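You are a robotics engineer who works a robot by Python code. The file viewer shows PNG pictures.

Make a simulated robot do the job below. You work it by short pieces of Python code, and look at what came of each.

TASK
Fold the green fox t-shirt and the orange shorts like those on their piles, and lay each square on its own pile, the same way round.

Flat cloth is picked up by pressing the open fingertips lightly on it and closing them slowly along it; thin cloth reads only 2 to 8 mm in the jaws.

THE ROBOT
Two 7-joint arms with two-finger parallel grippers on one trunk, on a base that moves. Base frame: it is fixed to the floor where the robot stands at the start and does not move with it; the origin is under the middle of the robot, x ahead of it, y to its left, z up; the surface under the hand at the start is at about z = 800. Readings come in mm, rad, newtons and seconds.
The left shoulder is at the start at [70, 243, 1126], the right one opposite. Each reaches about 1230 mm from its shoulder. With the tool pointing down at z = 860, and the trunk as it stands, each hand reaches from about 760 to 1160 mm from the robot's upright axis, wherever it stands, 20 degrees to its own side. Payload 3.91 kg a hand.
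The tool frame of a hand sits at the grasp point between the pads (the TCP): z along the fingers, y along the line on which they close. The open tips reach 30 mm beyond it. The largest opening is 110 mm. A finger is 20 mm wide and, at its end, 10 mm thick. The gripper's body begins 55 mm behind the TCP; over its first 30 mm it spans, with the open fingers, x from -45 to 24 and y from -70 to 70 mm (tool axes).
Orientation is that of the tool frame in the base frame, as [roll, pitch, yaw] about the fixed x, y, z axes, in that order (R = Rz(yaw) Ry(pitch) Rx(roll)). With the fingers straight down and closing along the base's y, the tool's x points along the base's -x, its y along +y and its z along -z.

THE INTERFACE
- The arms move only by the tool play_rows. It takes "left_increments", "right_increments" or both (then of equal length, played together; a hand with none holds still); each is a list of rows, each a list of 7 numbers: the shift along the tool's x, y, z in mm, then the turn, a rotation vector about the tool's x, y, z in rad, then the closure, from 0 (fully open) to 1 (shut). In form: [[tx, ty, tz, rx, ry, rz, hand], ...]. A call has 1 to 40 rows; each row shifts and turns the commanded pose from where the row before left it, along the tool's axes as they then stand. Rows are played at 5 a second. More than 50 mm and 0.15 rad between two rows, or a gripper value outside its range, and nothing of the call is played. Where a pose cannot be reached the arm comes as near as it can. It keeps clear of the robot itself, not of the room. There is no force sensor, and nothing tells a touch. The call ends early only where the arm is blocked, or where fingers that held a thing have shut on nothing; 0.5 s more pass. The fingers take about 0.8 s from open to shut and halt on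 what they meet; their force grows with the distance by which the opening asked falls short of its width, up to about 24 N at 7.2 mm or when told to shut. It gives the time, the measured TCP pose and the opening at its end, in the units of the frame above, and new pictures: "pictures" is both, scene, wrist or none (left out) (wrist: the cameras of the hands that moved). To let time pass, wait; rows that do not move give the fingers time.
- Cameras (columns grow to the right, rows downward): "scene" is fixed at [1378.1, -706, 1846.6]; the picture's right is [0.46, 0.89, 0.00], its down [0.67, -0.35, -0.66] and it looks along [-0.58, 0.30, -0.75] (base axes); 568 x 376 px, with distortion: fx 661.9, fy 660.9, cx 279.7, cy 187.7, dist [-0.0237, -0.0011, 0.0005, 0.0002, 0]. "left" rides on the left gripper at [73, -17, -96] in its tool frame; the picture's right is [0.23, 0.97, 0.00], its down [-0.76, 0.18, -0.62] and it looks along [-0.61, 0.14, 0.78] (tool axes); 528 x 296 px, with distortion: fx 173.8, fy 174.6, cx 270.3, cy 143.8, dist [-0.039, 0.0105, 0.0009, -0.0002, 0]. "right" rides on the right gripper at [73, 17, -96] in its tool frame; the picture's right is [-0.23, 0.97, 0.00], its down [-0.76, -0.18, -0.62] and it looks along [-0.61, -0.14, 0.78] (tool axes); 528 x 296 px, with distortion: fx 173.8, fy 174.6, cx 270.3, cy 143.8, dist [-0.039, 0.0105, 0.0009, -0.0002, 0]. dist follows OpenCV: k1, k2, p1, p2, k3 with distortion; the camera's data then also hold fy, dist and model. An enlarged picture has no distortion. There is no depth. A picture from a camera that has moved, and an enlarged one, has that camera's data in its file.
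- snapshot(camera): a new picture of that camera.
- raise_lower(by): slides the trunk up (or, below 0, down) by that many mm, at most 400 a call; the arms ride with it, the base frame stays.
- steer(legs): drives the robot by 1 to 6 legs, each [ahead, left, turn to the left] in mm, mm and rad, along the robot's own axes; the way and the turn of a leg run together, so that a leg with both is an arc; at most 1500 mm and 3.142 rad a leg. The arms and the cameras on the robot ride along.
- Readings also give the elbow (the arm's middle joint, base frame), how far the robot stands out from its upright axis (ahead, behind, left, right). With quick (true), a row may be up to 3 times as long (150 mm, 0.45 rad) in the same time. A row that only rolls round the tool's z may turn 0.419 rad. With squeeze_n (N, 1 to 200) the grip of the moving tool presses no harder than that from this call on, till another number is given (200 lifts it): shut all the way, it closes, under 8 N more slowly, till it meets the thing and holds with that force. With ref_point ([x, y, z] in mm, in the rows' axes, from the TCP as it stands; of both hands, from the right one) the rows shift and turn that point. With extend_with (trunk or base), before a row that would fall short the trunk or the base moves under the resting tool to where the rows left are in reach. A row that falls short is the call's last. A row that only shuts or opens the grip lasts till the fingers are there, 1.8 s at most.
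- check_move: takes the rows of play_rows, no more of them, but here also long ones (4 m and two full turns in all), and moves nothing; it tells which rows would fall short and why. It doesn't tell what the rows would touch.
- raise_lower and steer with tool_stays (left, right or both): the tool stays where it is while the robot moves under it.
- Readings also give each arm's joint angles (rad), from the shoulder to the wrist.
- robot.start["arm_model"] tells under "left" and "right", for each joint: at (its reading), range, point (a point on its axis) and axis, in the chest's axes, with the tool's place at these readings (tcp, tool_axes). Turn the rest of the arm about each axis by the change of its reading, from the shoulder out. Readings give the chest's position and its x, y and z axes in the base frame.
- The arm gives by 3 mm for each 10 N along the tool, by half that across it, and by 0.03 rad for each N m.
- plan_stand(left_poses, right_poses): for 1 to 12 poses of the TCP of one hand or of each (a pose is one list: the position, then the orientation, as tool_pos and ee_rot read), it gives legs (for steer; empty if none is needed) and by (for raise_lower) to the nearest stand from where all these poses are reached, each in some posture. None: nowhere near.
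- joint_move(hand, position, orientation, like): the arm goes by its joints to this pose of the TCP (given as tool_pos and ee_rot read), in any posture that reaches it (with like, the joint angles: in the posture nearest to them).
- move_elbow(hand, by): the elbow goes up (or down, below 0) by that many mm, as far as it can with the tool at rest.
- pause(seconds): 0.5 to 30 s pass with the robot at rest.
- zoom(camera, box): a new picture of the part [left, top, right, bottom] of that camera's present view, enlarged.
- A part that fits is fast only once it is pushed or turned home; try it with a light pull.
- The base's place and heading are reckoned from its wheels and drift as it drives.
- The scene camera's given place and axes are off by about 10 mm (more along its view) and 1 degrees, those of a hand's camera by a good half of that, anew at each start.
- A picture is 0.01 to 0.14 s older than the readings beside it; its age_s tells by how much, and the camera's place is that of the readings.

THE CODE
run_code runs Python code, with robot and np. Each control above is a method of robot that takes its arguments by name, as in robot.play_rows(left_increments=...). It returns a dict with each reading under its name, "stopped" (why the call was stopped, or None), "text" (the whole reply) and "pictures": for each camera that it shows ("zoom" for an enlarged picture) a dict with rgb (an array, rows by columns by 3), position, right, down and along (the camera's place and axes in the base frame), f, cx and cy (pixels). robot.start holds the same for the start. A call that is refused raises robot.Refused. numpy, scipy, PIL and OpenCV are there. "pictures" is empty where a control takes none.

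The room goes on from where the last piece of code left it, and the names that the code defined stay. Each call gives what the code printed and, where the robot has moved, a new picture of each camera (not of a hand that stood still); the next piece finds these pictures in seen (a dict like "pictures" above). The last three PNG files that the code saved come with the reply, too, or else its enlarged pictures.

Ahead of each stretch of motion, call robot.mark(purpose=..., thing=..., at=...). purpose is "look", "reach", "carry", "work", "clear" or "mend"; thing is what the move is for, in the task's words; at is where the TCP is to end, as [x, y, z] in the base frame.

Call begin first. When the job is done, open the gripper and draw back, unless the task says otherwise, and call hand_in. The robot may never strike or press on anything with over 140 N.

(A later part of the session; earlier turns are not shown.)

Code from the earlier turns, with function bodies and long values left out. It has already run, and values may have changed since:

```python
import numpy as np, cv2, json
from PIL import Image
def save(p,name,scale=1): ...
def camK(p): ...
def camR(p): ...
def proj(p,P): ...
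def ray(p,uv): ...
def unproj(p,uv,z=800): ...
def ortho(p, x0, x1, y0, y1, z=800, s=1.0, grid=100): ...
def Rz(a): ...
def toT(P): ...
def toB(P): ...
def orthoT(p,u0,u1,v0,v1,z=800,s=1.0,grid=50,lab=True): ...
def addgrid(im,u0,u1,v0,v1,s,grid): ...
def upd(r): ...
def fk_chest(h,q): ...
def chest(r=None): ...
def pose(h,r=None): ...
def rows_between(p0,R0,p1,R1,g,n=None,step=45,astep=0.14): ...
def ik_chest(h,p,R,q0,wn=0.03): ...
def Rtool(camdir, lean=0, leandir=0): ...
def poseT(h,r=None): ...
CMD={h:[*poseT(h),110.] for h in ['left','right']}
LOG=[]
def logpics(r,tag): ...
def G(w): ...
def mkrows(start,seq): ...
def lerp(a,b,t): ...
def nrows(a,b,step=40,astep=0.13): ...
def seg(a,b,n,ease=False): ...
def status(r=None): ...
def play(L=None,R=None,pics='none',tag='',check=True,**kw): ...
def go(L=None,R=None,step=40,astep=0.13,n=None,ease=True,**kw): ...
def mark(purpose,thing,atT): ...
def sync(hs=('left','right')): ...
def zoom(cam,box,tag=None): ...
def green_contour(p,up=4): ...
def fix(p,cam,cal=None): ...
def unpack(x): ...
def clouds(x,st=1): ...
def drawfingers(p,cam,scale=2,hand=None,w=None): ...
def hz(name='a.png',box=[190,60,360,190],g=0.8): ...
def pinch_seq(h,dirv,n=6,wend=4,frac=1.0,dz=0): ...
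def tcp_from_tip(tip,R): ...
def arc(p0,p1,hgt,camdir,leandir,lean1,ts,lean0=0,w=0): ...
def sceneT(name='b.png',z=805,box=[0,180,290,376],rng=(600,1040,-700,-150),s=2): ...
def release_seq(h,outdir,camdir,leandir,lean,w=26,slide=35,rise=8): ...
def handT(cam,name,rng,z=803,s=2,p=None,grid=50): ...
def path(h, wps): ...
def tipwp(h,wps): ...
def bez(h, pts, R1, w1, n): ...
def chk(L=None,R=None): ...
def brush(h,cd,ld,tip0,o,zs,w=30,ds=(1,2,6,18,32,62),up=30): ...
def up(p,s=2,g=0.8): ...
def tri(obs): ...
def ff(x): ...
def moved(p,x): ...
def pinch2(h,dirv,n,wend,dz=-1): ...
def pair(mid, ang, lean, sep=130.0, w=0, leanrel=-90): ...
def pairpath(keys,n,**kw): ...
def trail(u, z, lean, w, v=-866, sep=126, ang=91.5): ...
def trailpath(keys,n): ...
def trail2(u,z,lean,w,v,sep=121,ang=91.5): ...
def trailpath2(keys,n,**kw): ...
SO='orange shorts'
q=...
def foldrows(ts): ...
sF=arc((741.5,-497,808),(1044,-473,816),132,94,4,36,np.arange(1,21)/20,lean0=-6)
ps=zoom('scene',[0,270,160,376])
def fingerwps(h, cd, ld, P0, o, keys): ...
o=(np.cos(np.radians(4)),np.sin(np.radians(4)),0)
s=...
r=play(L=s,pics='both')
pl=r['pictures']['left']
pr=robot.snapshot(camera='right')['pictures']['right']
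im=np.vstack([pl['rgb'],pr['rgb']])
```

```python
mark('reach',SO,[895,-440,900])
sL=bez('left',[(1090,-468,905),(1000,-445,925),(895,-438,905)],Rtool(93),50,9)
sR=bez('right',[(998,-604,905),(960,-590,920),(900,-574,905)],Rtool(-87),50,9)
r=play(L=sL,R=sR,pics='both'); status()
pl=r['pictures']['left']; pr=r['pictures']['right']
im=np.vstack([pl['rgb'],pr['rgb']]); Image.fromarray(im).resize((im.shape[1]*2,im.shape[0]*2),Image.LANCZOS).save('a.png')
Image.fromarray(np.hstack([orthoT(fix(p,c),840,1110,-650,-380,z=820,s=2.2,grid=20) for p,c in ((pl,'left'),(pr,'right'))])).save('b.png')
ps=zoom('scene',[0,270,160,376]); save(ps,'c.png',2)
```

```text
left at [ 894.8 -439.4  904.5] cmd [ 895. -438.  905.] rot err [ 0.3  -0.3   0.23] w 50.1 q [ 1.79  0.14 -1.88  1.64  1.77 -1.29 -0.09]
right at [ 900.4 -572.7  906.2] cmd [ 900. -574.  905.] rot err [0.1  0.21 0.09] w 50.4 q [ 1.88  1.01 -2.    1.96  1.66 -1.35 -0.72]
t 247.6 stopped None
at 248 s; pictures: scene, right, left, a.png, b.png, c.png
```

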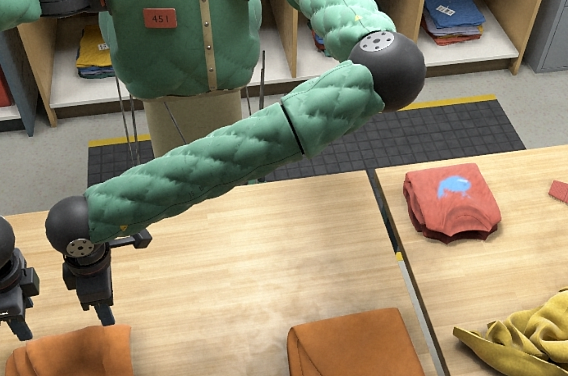

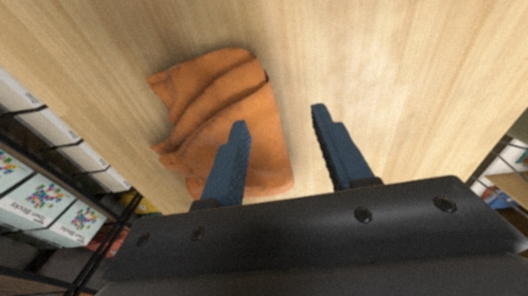

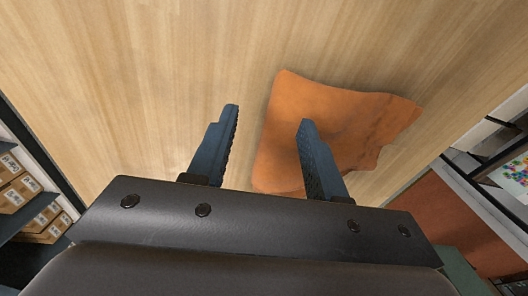

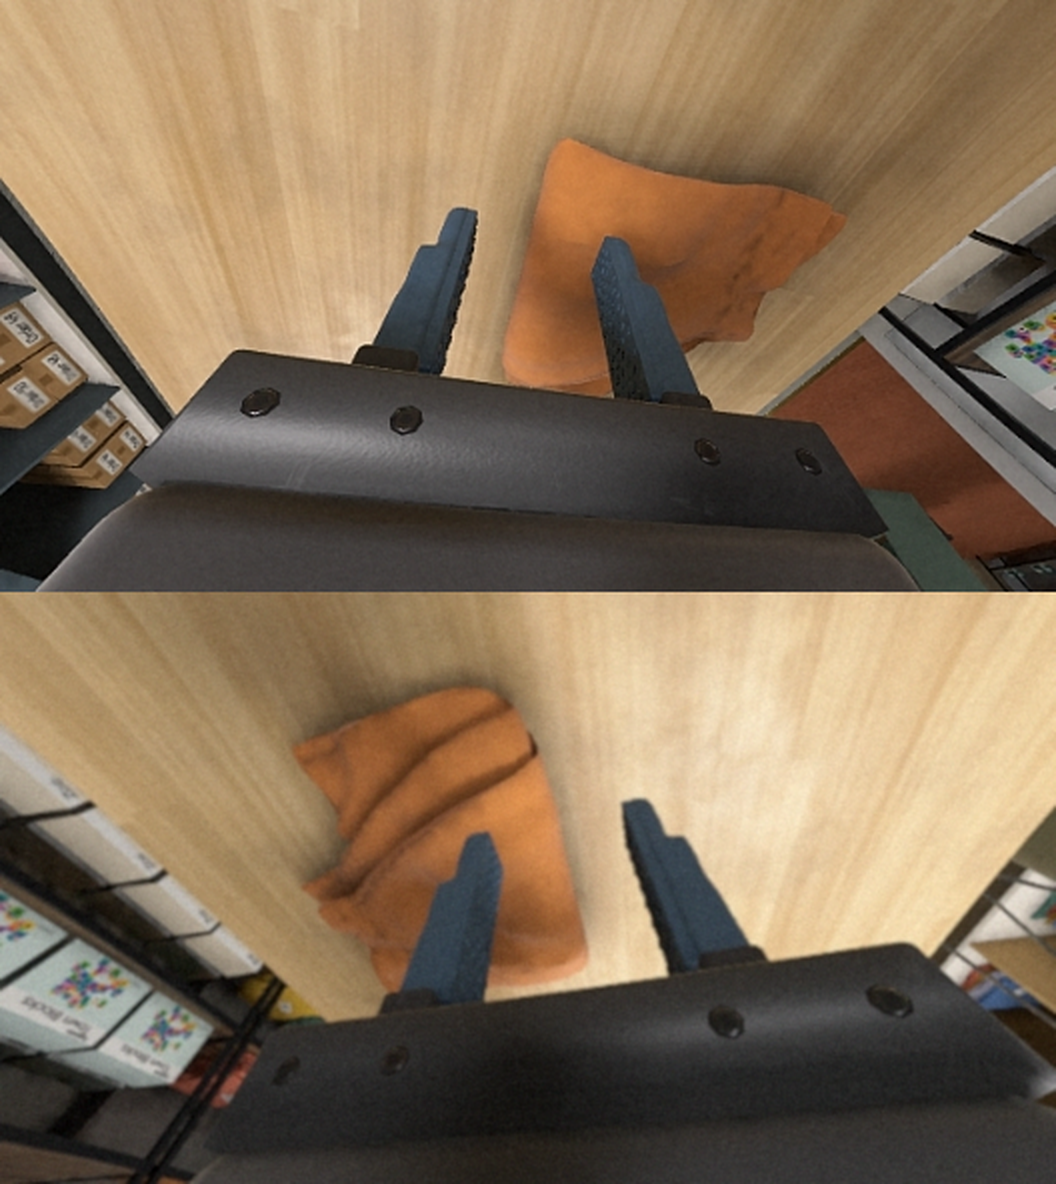

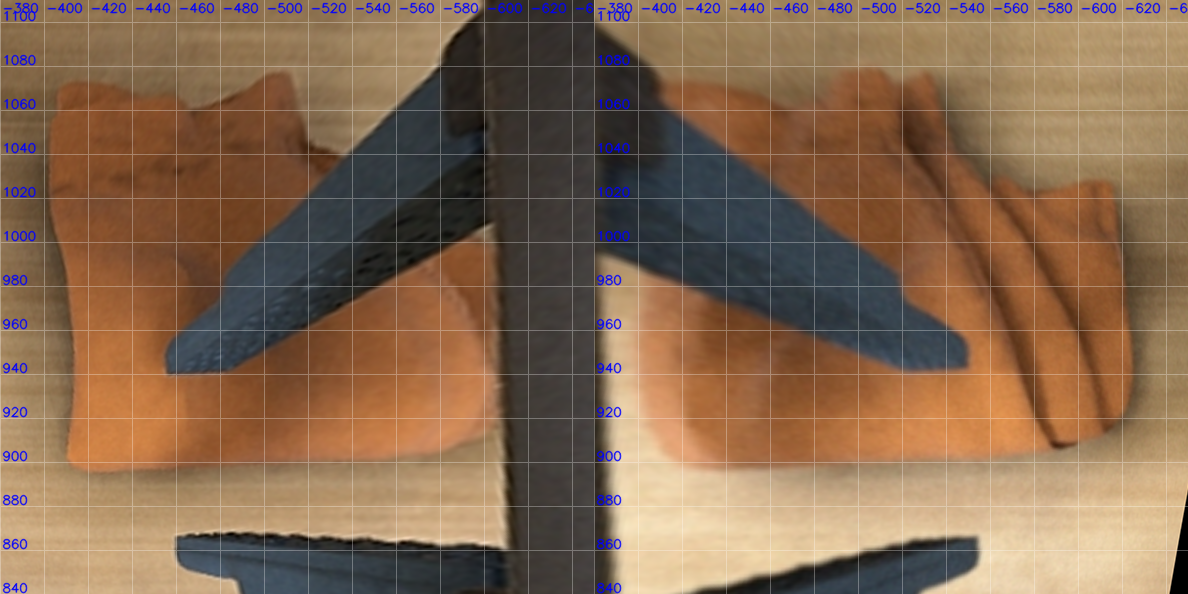

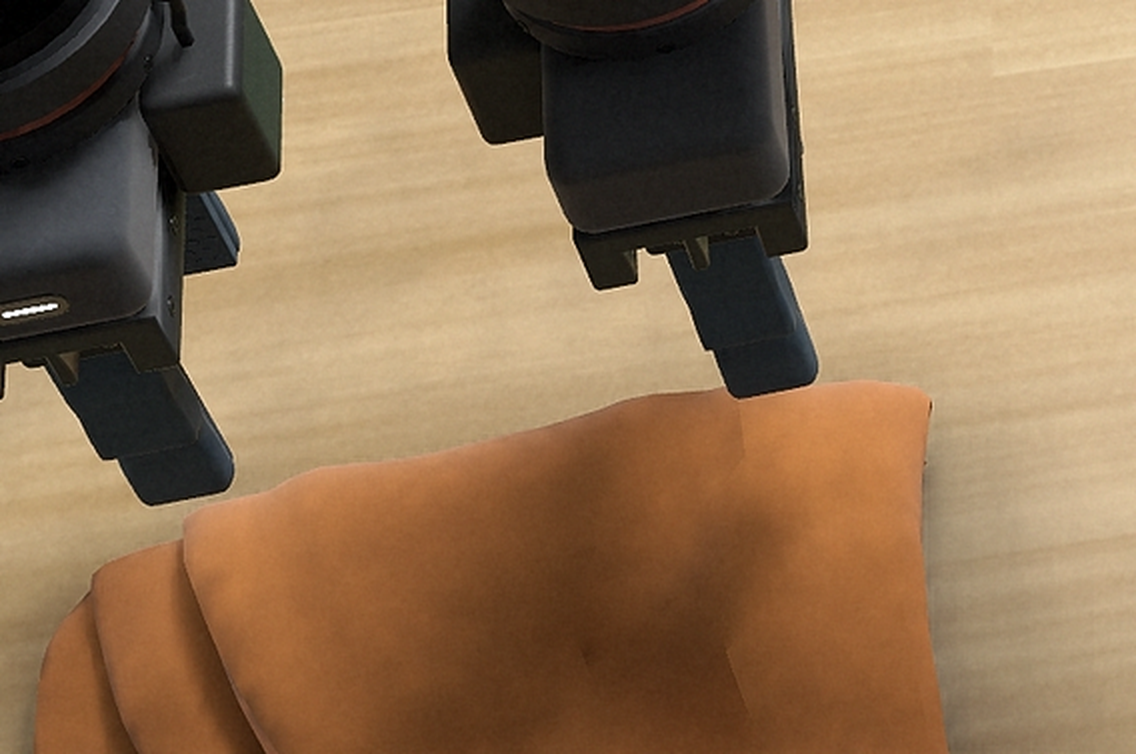

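```python
mark('reach',SO,[922,-438,836])
RLp=Rtool(93,8,183); RRp=Rtool(-87,8,183)
S={}
for h,R,c in (('left',RLp,np.array([905.,-439])),('right',RRp,np.array([911.,-566]))):
    s=tipwp(h,[((*c,848),R,50,2),((*c,815),R,50,3),((*c,805),R,50,2)])
    S[h]=s
r=play(L=S['left'],R=S['right'],pics='both'); status()
hz('a.png',[180,40,380,190])
```

```text
left at [ 901.2 -440.5  835.1] cmd [ 900.8 -439.2  834.7] rot err [ 0.14 -0.39  0.17] w 50.1 q [ 1.76  0.11 -1.97  1.66  1.57 -1.18  0.02]
right at [ 906.6 -564.4  836.6] cmd [ 906.8 -566.2  834.7] rot err [-0.11 -0.    0.09] w 50.4 q [ 1.8   1.01 -2.04  1.99  1.44 -1.18 -0.62]
t 249.3 stopped None
at 250 s; pictures: scene, right, left, a.png
```

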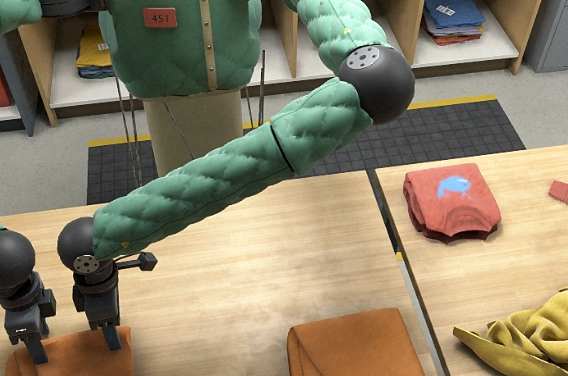

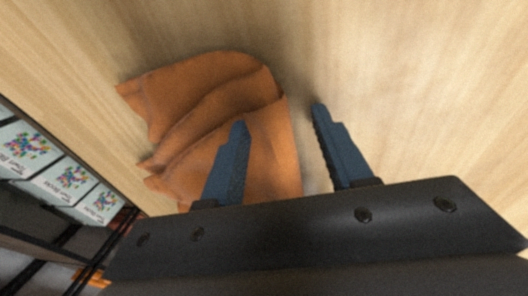

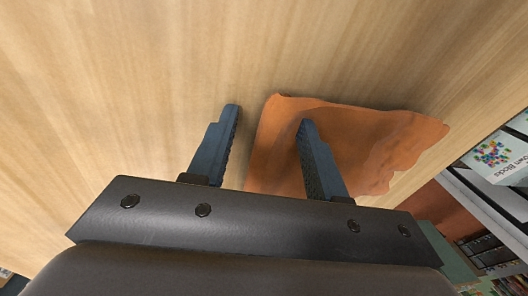

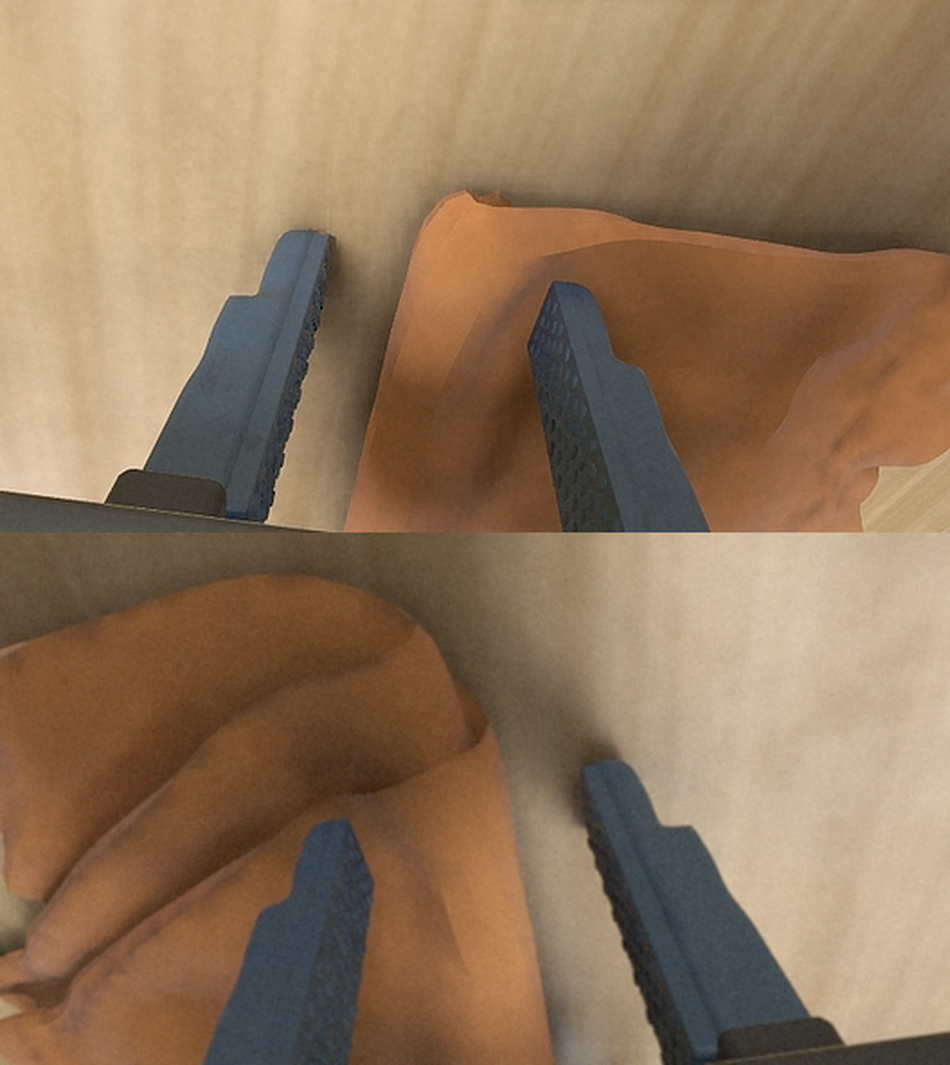

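```python
mark('work',SO,[920,-438,837])
d=RLp[:,1]*np.sign(RLp[0,1])
sL=pinch_seq('left',d,n=7,wend=10,frac=0.95,dz=0); sR=pinch_seq('right',d,n=7,wend=10,frac=0.95,dz=0)
try:
    r=play(L=sL,R=sR,pics='both')
except RuntimeError as e: print(e)
status()
hz('a.png',[180,40,380,190])
ps=zoom('scene',[0,270,160,376]); save(ps,'c.png',2)
```

```text
left at [ 919.4 -439.9  839. ] cmd [ 919.6 -438.2  837.4] rot err [ 0.01 -0.11  0.17] w 9.2 q [ 1.76  0.11 -1.97  1.62  1.59 -1.18 -0.02]
right at [ 925.3 -562.9  840.5] cmd [ 925.6 -565.2  837.4] rot err [0.27 0.3  0.09] w 11.0 q [ 1.79  0.98 -2.03  1.94  1.47 -1.18 -0.65]
t 252.0 stopped None
at 252 s; pictures: scene, right, left, a.png, c.png
```

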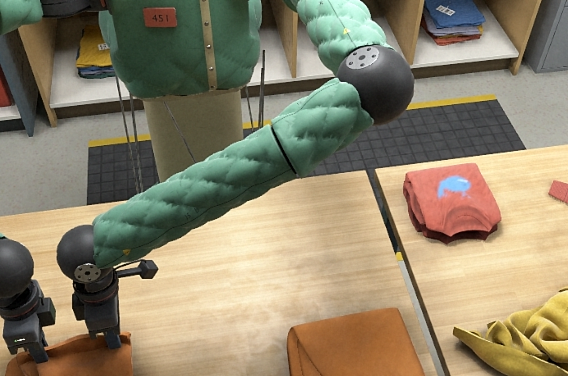

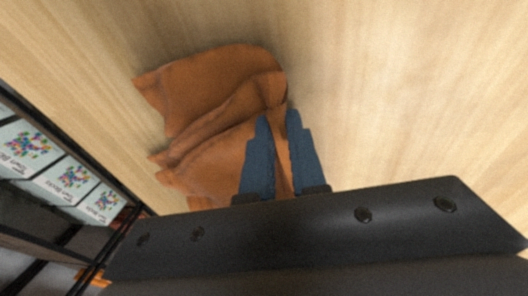

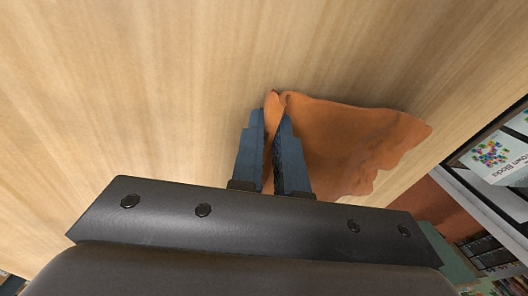

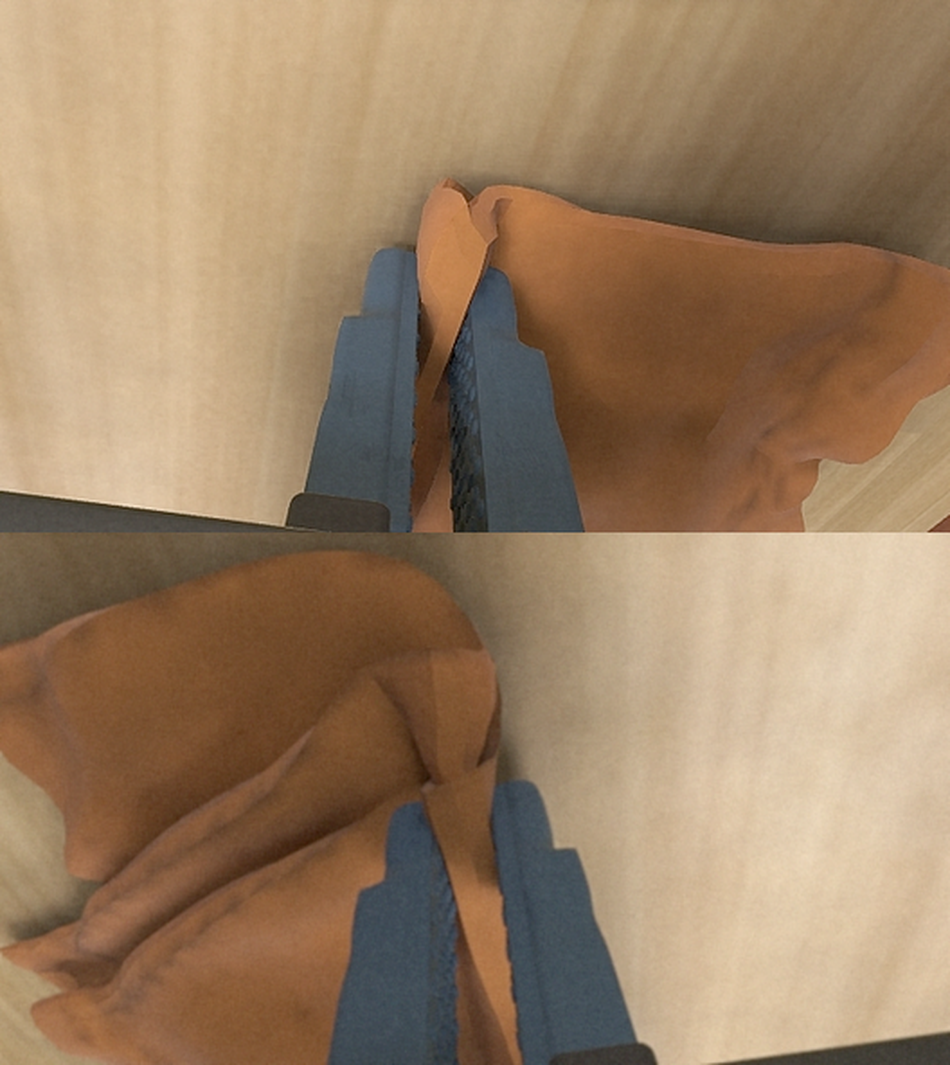

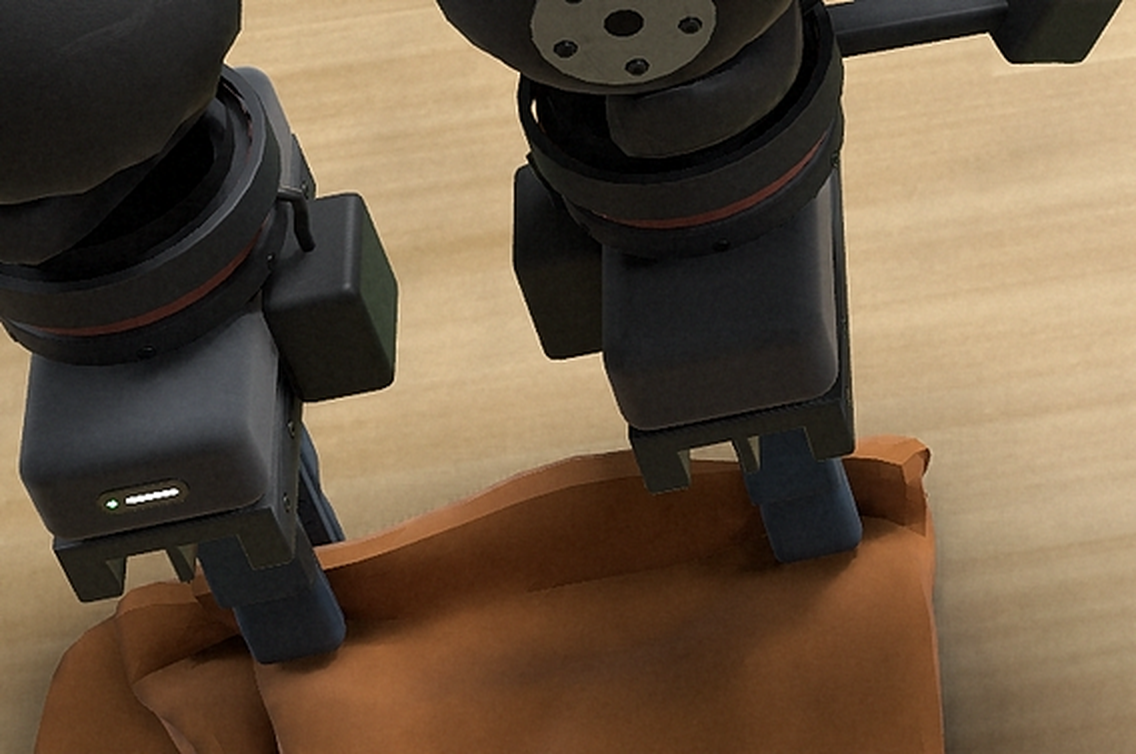

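```python
pz=zoom('scene',[275,280,440,376]); save(pz,'a.png',2)
ims=[orthoT(fix(pz,'scene'),900,1200,-190,110,z=828,s=2,grid=20),orthoT(fix(LOG[129]['p'],'right'),900,1200,-190,110,z=828,s=2,grid=20)]
Image.fromarray(np.hstack(ims)).save('b.png')
# all earlier views that contain the pile's centre, nearest first
c=toB(np.array([[1045,-40,828.]]))
L=[]
for i,l in enumerate(LOG):
    if l['cam']=='scene': continue
    p=l['p']; uv=proj(p,c)[0]; dd=(c[0]-p['position'])@p['along']
    if dd>0 and 0<uv[0]<528 and 0<uv[1]<200: L.append((round(float(np.linalg.norm(c[0]-p['position']))),i,l['cam'],l['tag'],toT(p['position']).round(0).tolist()))
print(sorted(L)[:14])
```

```text
[(236, 126, 'right', '', [1088.0, -219.0, 976.0]), (313, 116, 'right', '', [1095.0, -302.0, 991.0]), (452, 106, 'right', '', [1118.0, -419.0, 1063.0]), (557, 129, 'right', '', [1087.0, -538.0, 1076.0]), (574, 0, 'left', 's1', [921.0, -480.0, 1175.0]), (615, 130, 'left', '', [661.0, -487.0, 1006.0]), (625, 101, 'left', '', [808.0, -307.0, 1341.0]), (659, 132, 'right', '', [1082.0, -694.0, 905.0]), (668, 133, 'left', '', [658.0, -578.0, 909.0]), (746, 100, 'right', '', [864.0, -557.0, 1335.0])]
at 252 s; pictures: a.png, b.png
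```

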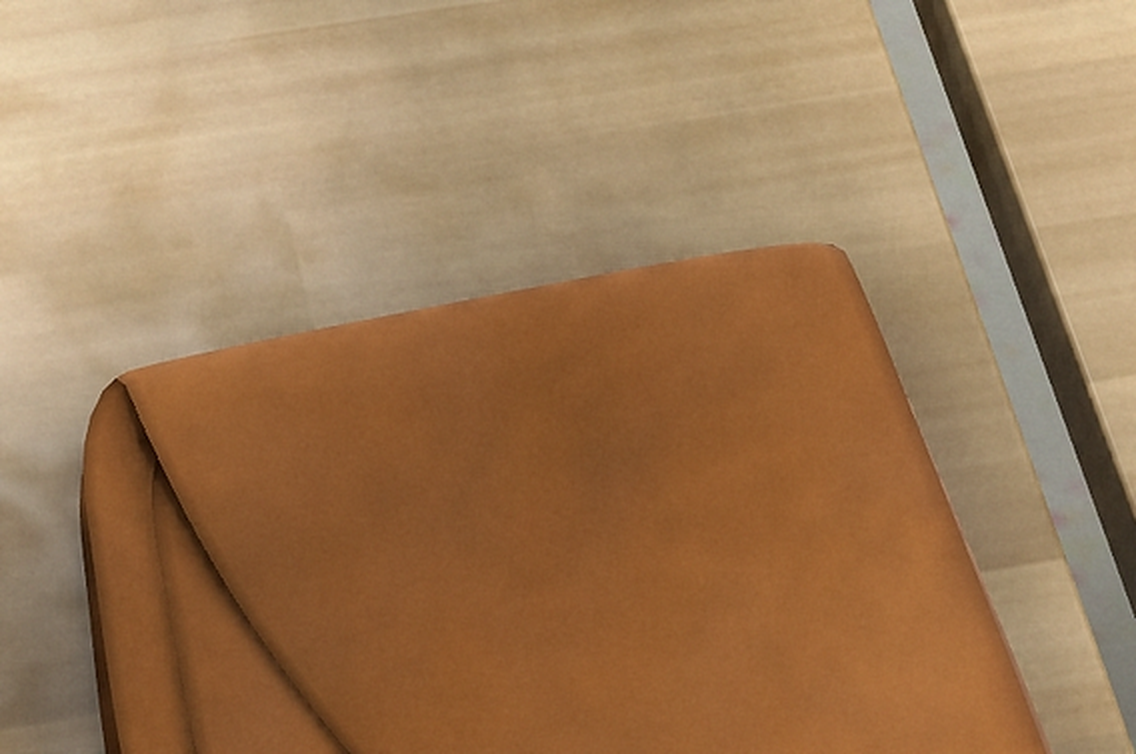

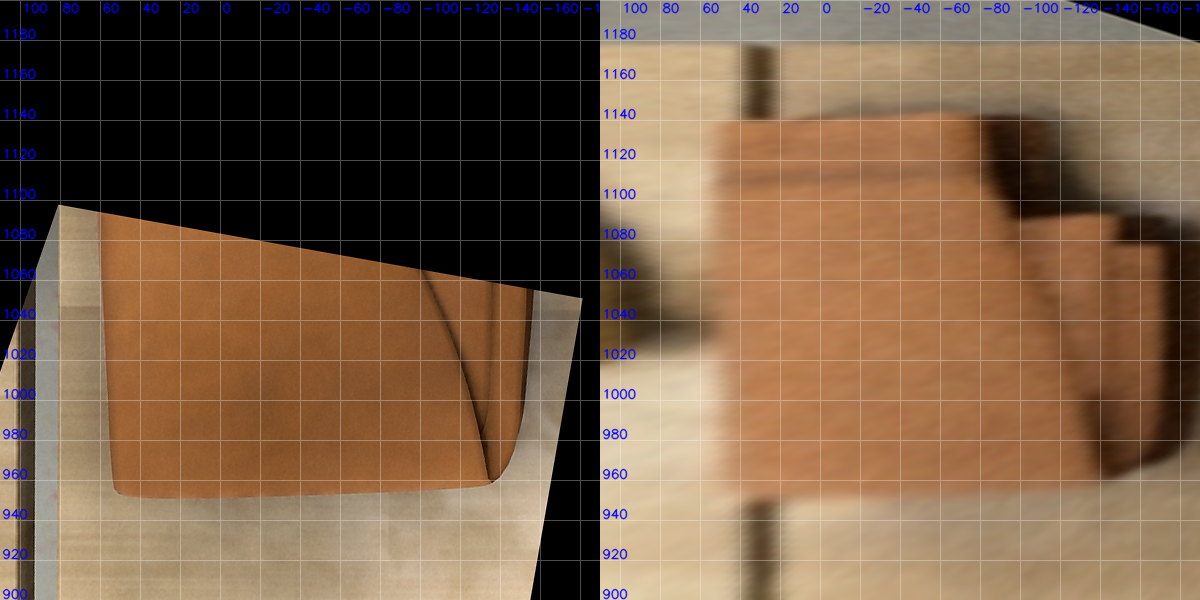

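```python
tl=CMD['left'][0]+30*CMD['left'][1][:,2]; tr=CMD['right'][0]+30*CMD['right'][1][:,2]; mid0=(tl+tr)/2; print(tl,tr,mid0,np.linalg.norm(tl-tr))
SEP=127.0
keys=[(0,*mid0,92.8,8),(1.0,945,-500,880,92.8,10),(2.0,985,-470,985,92.8,14),(3.0,1030,-340,1025,92.7,18),(4.0,1075,-160,1025,92.6,22),(5.0,1100,-39,1015,92.5,25)]
cL,cR=pairpath(keys,22,sep=SEP,leanrel=90)
for ln in (55,45):
    k2=[(0,1100,-39,1015,92.5,25),(1,1110,-39,980,92.5,28),(2,1068,-39,922,92.5,(28+ln)/2),(3,1020,-39,870,92.5,ln-4),(4,989,-39,842,92.5,ln)]
    dL,dR=pairpath(k2,14,sep=SEP,leanrel=90)
    chk(cL+dL,cR+dR)
```

```text
[ 923.79 -438.02  807.64] [ 929.79 -565.02  807.64] [ 926.79 -501.52  807.64] 127.1416532848303
every row is in reach
every row is in reach
at 252 s; pictures: scene
```

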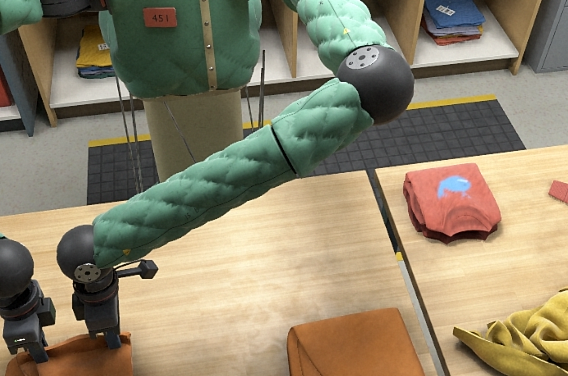

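```python
mark('carry',SO,[1088,24,1042])
r=play(L=cL[:13],R=cR[:13],pics='both'); status()
pl=r['pictures']['left']; pr=r['pictures']['right']
im=np.vstack([pl['rgb'],pr['rgb']]); Image.fromarray(im).resize((im.shape[1]*2,im.shape[0]*2),Image.LANCZOS).save('a.png')
ps=zoom('scene',[40,210,290,376]); save(ps,'c.png',2)
```

```text
left at [1014.8 -285.  1054. ] cmd [1015.8 -283.9 1053.4] rot err [ 0.54 -0.47  0.01] w 8.3 q [ 1.99  0.37 -1.9   1.66  1.63 -1.28 -0.26]
right at [1021.8 -408.4 1054.4] cmd [1021.8 -410.8 1053.4] rot err [-0.01  0.19  0.1 ] w 10.1 q [ 1.98  0.7  -1.88  1.78  1.59 -1.29 -0.55]
t 255.8 stopped None
at 257 s; pictures: scene, right, left, a.png, c.png
```

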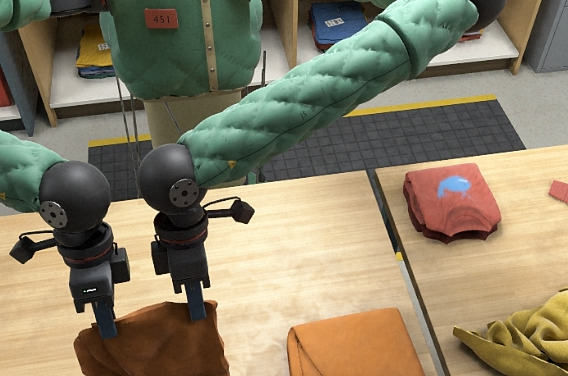

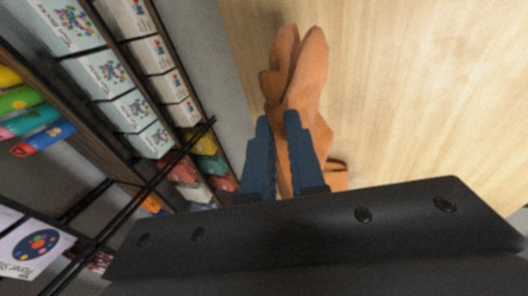

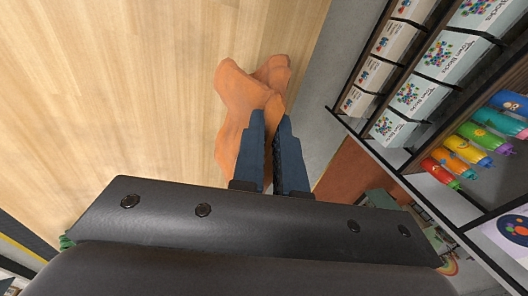

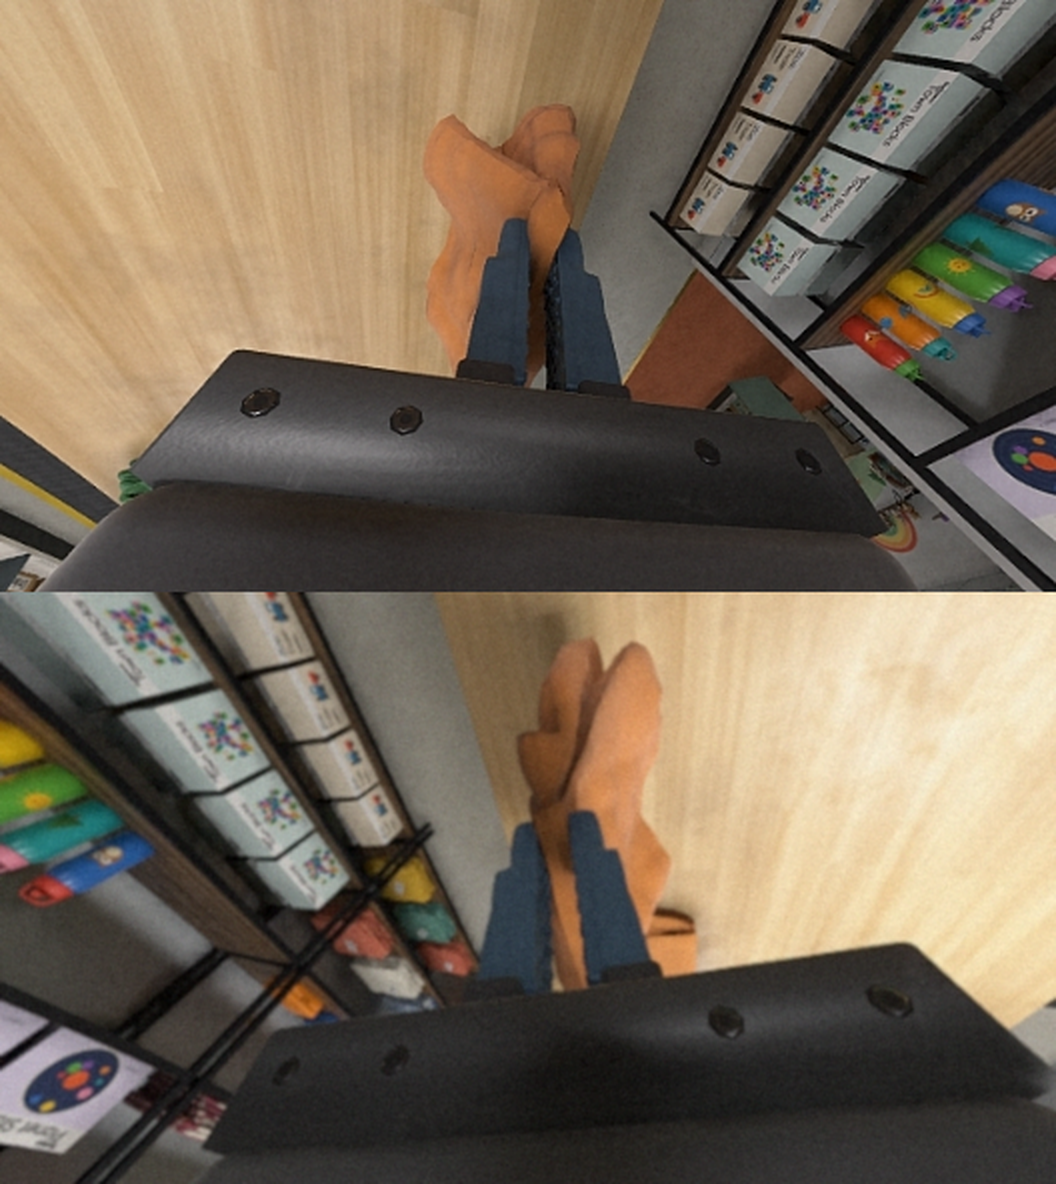

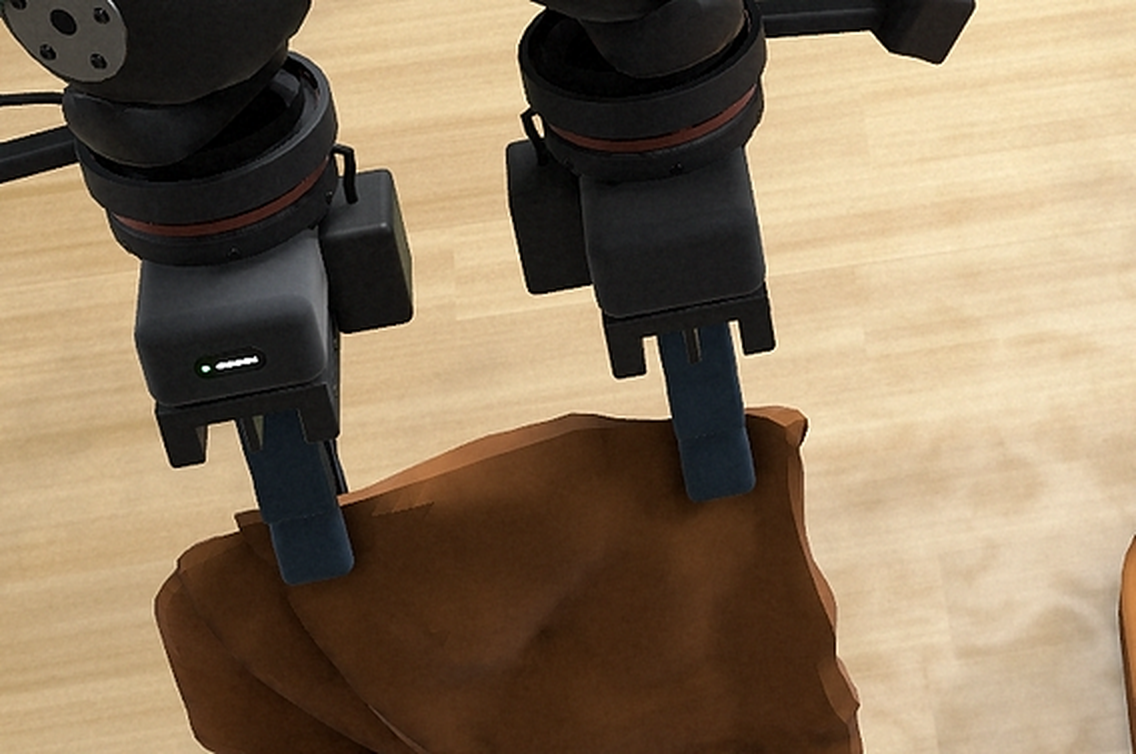

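```python
zl=zoom('left',[190,35,330,150]); zr=zoom('right',[230,5,360,150]); save(zl,'a.png',2); save(zr,'b.png',2)
tl=CMD['left'][0]+30*CMD['left'][1][:,2]; tr=CMD['right'][0]+30*CMD['right'][1][:,2]; print(tl,tr)
fl=fix(pl,'left'); fr=fix(pr,'right')
for nm,f,uv,t in (('L leg',fl,(226,58),tl),('L leg near',fl,(212,80),tl),('L waist',fl,(280,53),tl),('R leg',fr,(316,26),tr),('R leg2',fr,(331,50),tr),('R mid',fr,(295,24),tr),('R leg far',fr,(334,134),tr)):
    print(nm,[(toT(unproj(f,np.array(uv,float),t[2]-dz)).ravel()-t).round(0).tolist() for dz in (50,98,150)])
```

```text
[1024.95 -283.51 1024.87] [1030.95 -410.37 1024.87]
L leg [[-31.0, 29.0, -50.0], [-24.0, 17.0, -98.0], [-15.0, 4.0, -150.0]]
L leg near [[-41.0, 8.0, -50.0], [-37.0, -10.0, -98.0], [-32.0, -29.0, -150.0]]
L waist [[16.0, 42.0, -50.0], [37.0, 34.0, -98.0], [61.0, 25.0, -150.0]]
R leg [[-25.0, -53.0, -50.0], [-20.0, -47.0, -98.0], [-14.0, -40.0, -150.0]]
R leg2 [[-36.0, -34.0, -50.0], [-34.0, -23.0, -98.0], [-32.0, -11.0, -150.0]]
R mid [[-9.0, -56.0, -50.0], [1.0, -52.0, -98.0], [12.0, -46.0, -150.0]]
R leg far [[-41.0, 51.0, -50.0], [-41.0, 87.0, -98.0], [-40.0, 127.0, -150.0]]
at 258 s; pictures: a.png, b.png
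```

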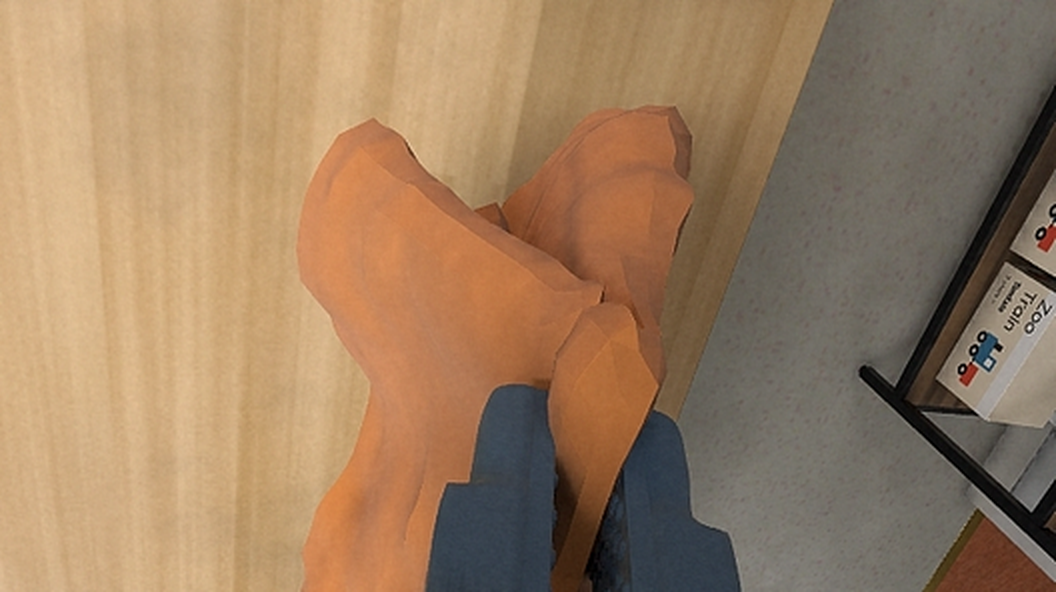

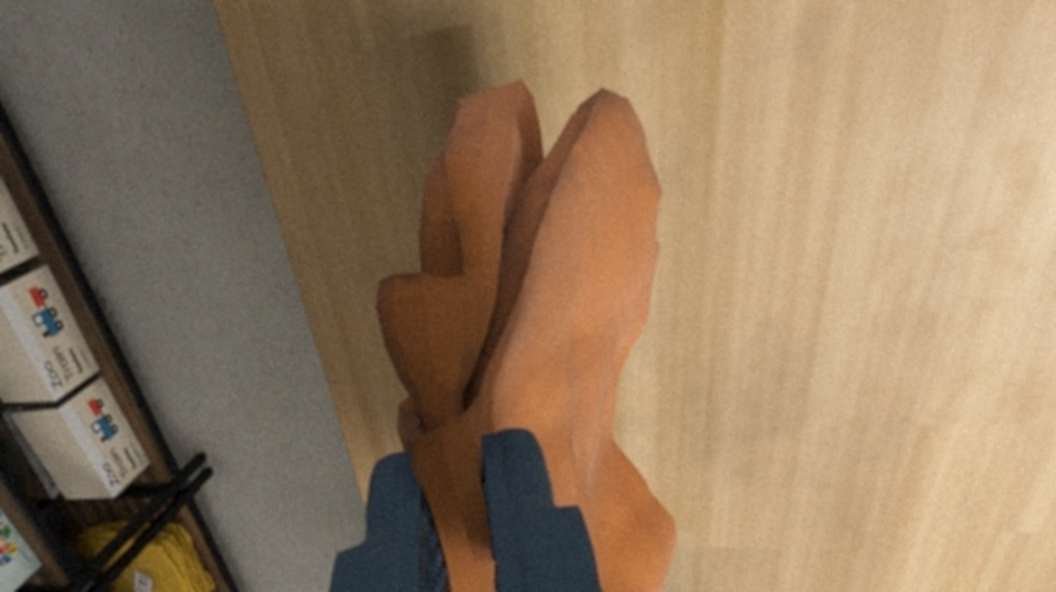

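```python
tl=CMD['left'][0]+30*CMD['left'][1][:,2]; tr=CMD['right'][0]+30*CMD['right'][1][:,2]; m=(tl+tr)/2
for ln in (85,75,65):
    keys=[(0,*m,92.7,17.9),(1,1050,-190,1022,92.6,18+(ln-18)*0.5),(1.7,1062,-70,1005,92.5,18+(ln-18)*0.88),(2,1064,-39,990,92.5,ln)]
    cL,cR=pairpath(keys,13,sep=SEP,leanrel=90)
    k2=[(0,1064,-39,990,92.5,ln),(1,1060,-39,922,92.5,ln),(2,1020,-39,890,92.5,ln-4),(3,989,-39,842,92.5,58)]
    dL,dR=pairpath(k2,12,sep=SEP,leanrel=90)
    print(ln); chk(cL+dL,cR+dR)
```

```text
85
every row is in reach
75
every row is in reach
65
every row is in reach
at 258 s; pictures: scene
```

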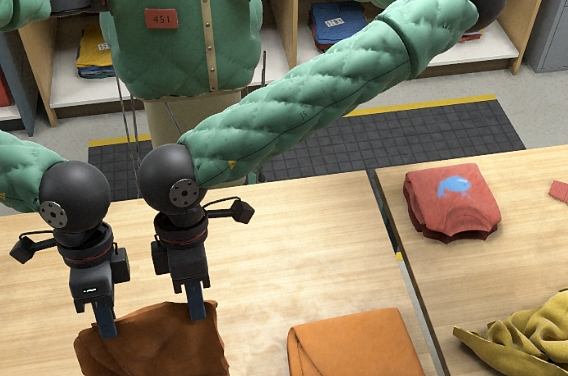

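```python
ln=80
keys=[(0,*m,92.7,17.9),(1,1050,-190,1022,92.6,18+(ln-18)*0.5),(1.7,1060,-70,1000,92.5,18+(ln-18)*0.88),(2,1060,-39,980,92.5,ln)]
cL,cR=pairpath(keys,14,sep=SEP,leanrel=90)
mark('carry',SO,cL[-1][0])
r=play(L=cL,R=cR,pics='both'); status(); print(r['left_elbow'],r['right_elbow'])
pl=r['pictures']['left']; pr=r['pictures']['right']
im=np.vstack([pl['rgb'],pr['rgb']]); Image.fromarray(im).resize((im.shape[1]*2,im.shape[0]*2),Image.LANCZOS).save('a.png')
ps=zoom('scene',[240,240,450,376]); save(ps,'c.png',2)
```

```text
left at [1027.4   21.8  986.4] cmd [1027.7   23.2  985.2] rot err [ 0.18 -0.18 -0.19] w 7.6 q [ 1.86  0.93 -2.13  2.08 -0.   -1.11  0.33]
right at [1034.  -101.9  984.6] cmd [1033.3 -103.7  985.2] rot err [-0.29 -0.03  0.19] w 9.7 q [ 1.8   0.2  -2.02  1.8   0.25 -1.42  0.41]
t 261.8 stopped None
[681.0, 213.0, 1207.0] [571.0, -775.0, 1231.0]
at 263 s; pictures: scene, right, left, a.png, c.png
```

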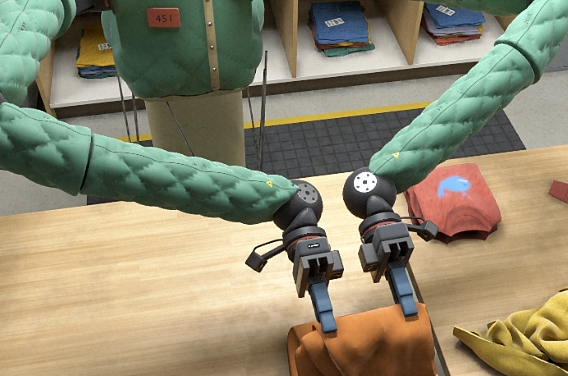

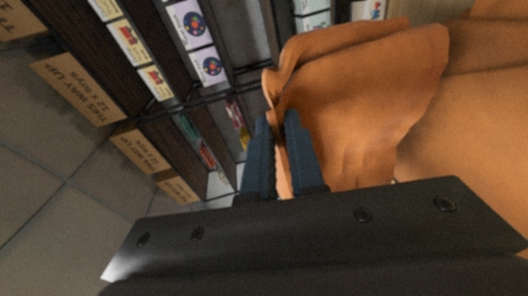

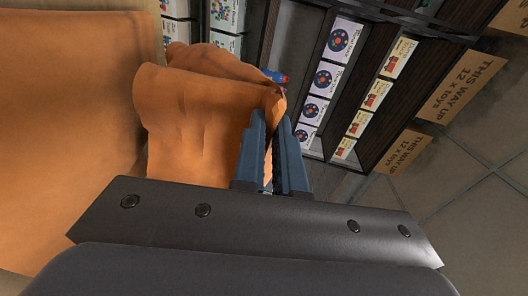

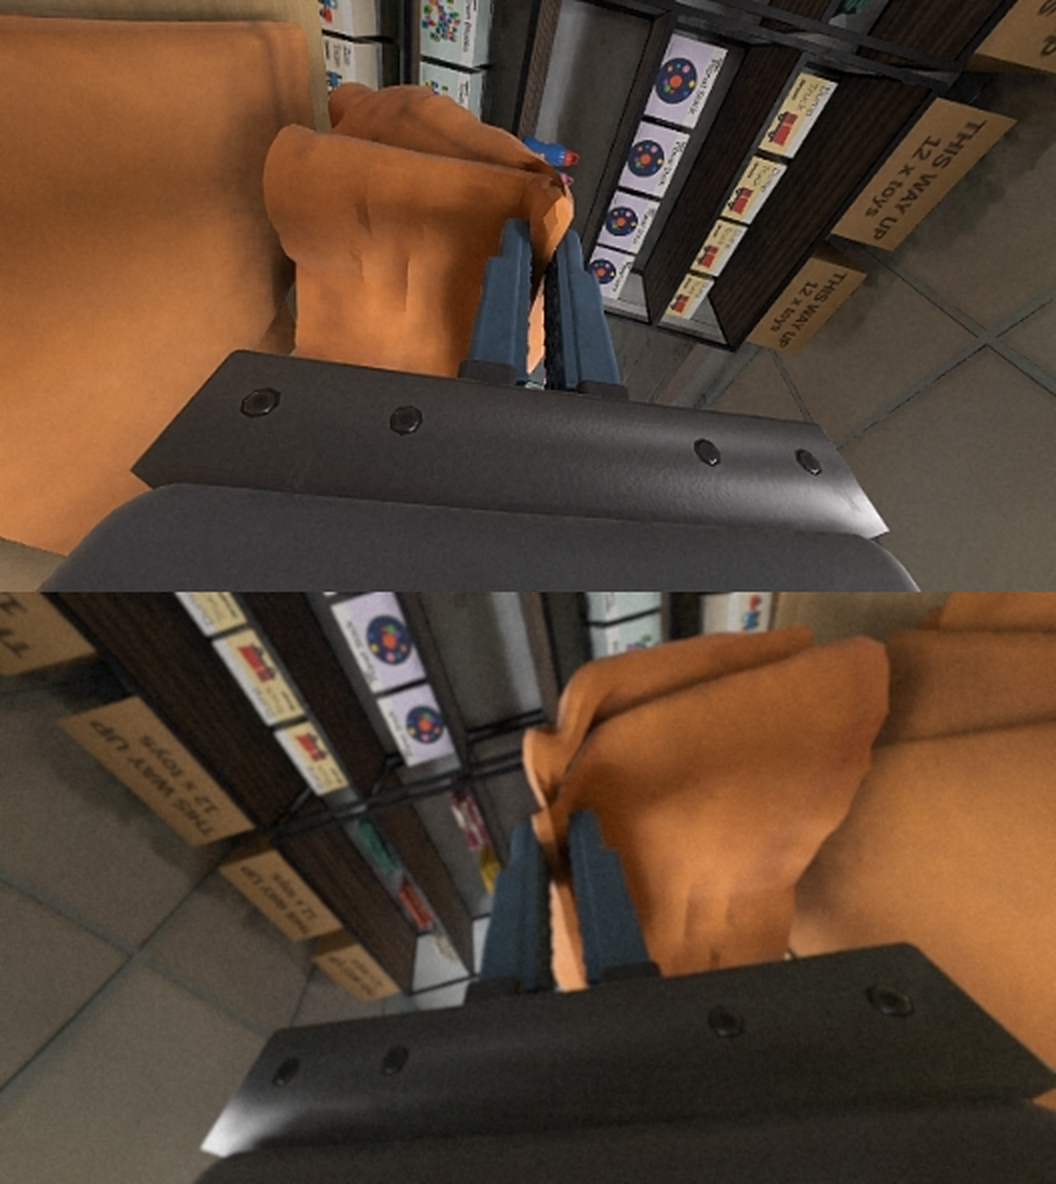

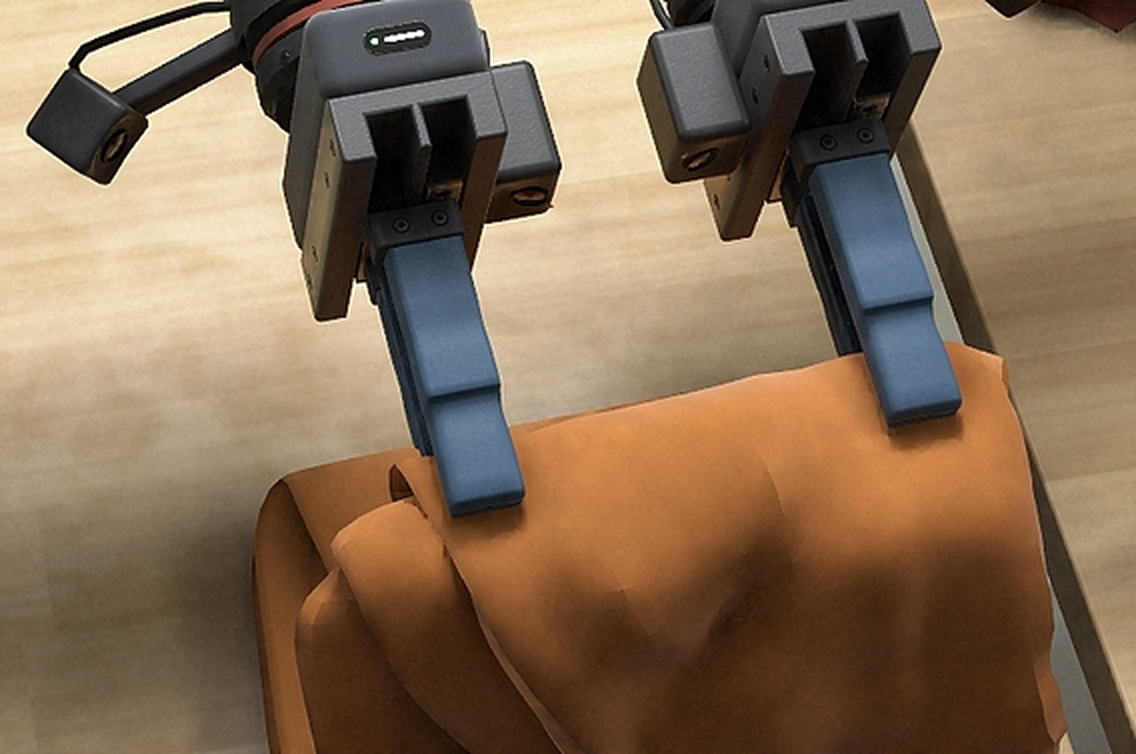

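```python
tl=CMD['left'][0]+30*CMD['left'][1][:,2]; tr=CMD['right'][0]+30*CMD['right'][1][:,2]; print(tl,tr)
fl=fix(pl,'left'); fr=fix(pr,'right')
def onv(f,uv,v):
    o=toT(f['position']); d=toT(f['position']+100*ray(f,np.array(uv,float))[0])-o
    return o+d*(v-o[1])/d[1]
def onlen(f,uv,t,L):
    o=toT(f['position']); d=toT(f['position']+100*ray(f,np.array(uv,float))[0])-o; d/=np.linalg.norm(d)
    k=np.arange(50,400,0.5); P=o+k[:,None]*d; e=np.hypot(P[:,0]-t[0],P[:,2]-t[2])-L
    i=np.where((e[:-1]<0)&(e[1:]>=0))[0]
    return P[i[-1]] if len(i) else None
for nm,f,uv,t,Ls in (('L hem inner',fl,(143,63),tl,(90,100,110)),('L hem belly',fl,(132,95),tl,(90,100,110)),('L hem kink',fl,(148,131),tl,(90,100,110)),('L waist',fl,(166,50),tl,(140,150,160)),
   ('R hem outer',fr,(443,26),tr,(90,100,110)),('R hem 2',fr,(438,76),tr,(90,100,110)),('R hem kink',fr,(397,147),tr,(90,100,110)),('R upper hem',fr,(405,17),tr,(90,100,110))):
    print(nm,[None if (q:=onlen(f,uv,t,L)) is None else q.round(0).tolist() for L in Ls])
Image.fromarray(np.hstack([orthoT(f,920,1200,-190,110,z=828,s=2,grid=20) for f in (fl,fr)])).save('b.png')
save(zoom('left',[110,20,300,180]),'a.png',2)
```

```text
[1057.23   24.44  980.  ] [1062.77 -102.44  980.  ]
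L hem inner [[1042.0, 49.0, 891.0], [1055.0, 45.0, 880.0], [1066.0, 40.0, 870.0]]
L hem belly [[1023.0, 36.0, 897.0], [1038.0, 26.0, 882.0], [1049.0, 19.0, 870.0]]
L hem kink [[1032.0, 2.0, 894.0], [1046.0, -10.0, 881.0], [1057.0, -20.0, 870.0]]
L waist [[1119.0, 40.0, 855.0], [1128.0, 38.0, 848.0], [1137.0, 35.0, 842.0]]
R hem outer [[1030.0, -150.0, 896.0], [1042.0, -146.0, 882.0], [1052.0, -143.0, 871.0]]
R hem 2 [[1020.0, -132.0, 901.0], [1033.0, -123.0, 885.0], [1043.0, -116.0, 872.0]]
R hem kink [[1035.0, -68.0, 895.0], [1046.0, -53.0, 882.0], [1056.0, -40.0, 870.0]]
R upper hem [[1060.0, -151.0, 890.0], [1071.0, -149.0, 880.0], [1081.0, -146.0, 872.0]]
at 263 s; pictures: b.png, a.png
```

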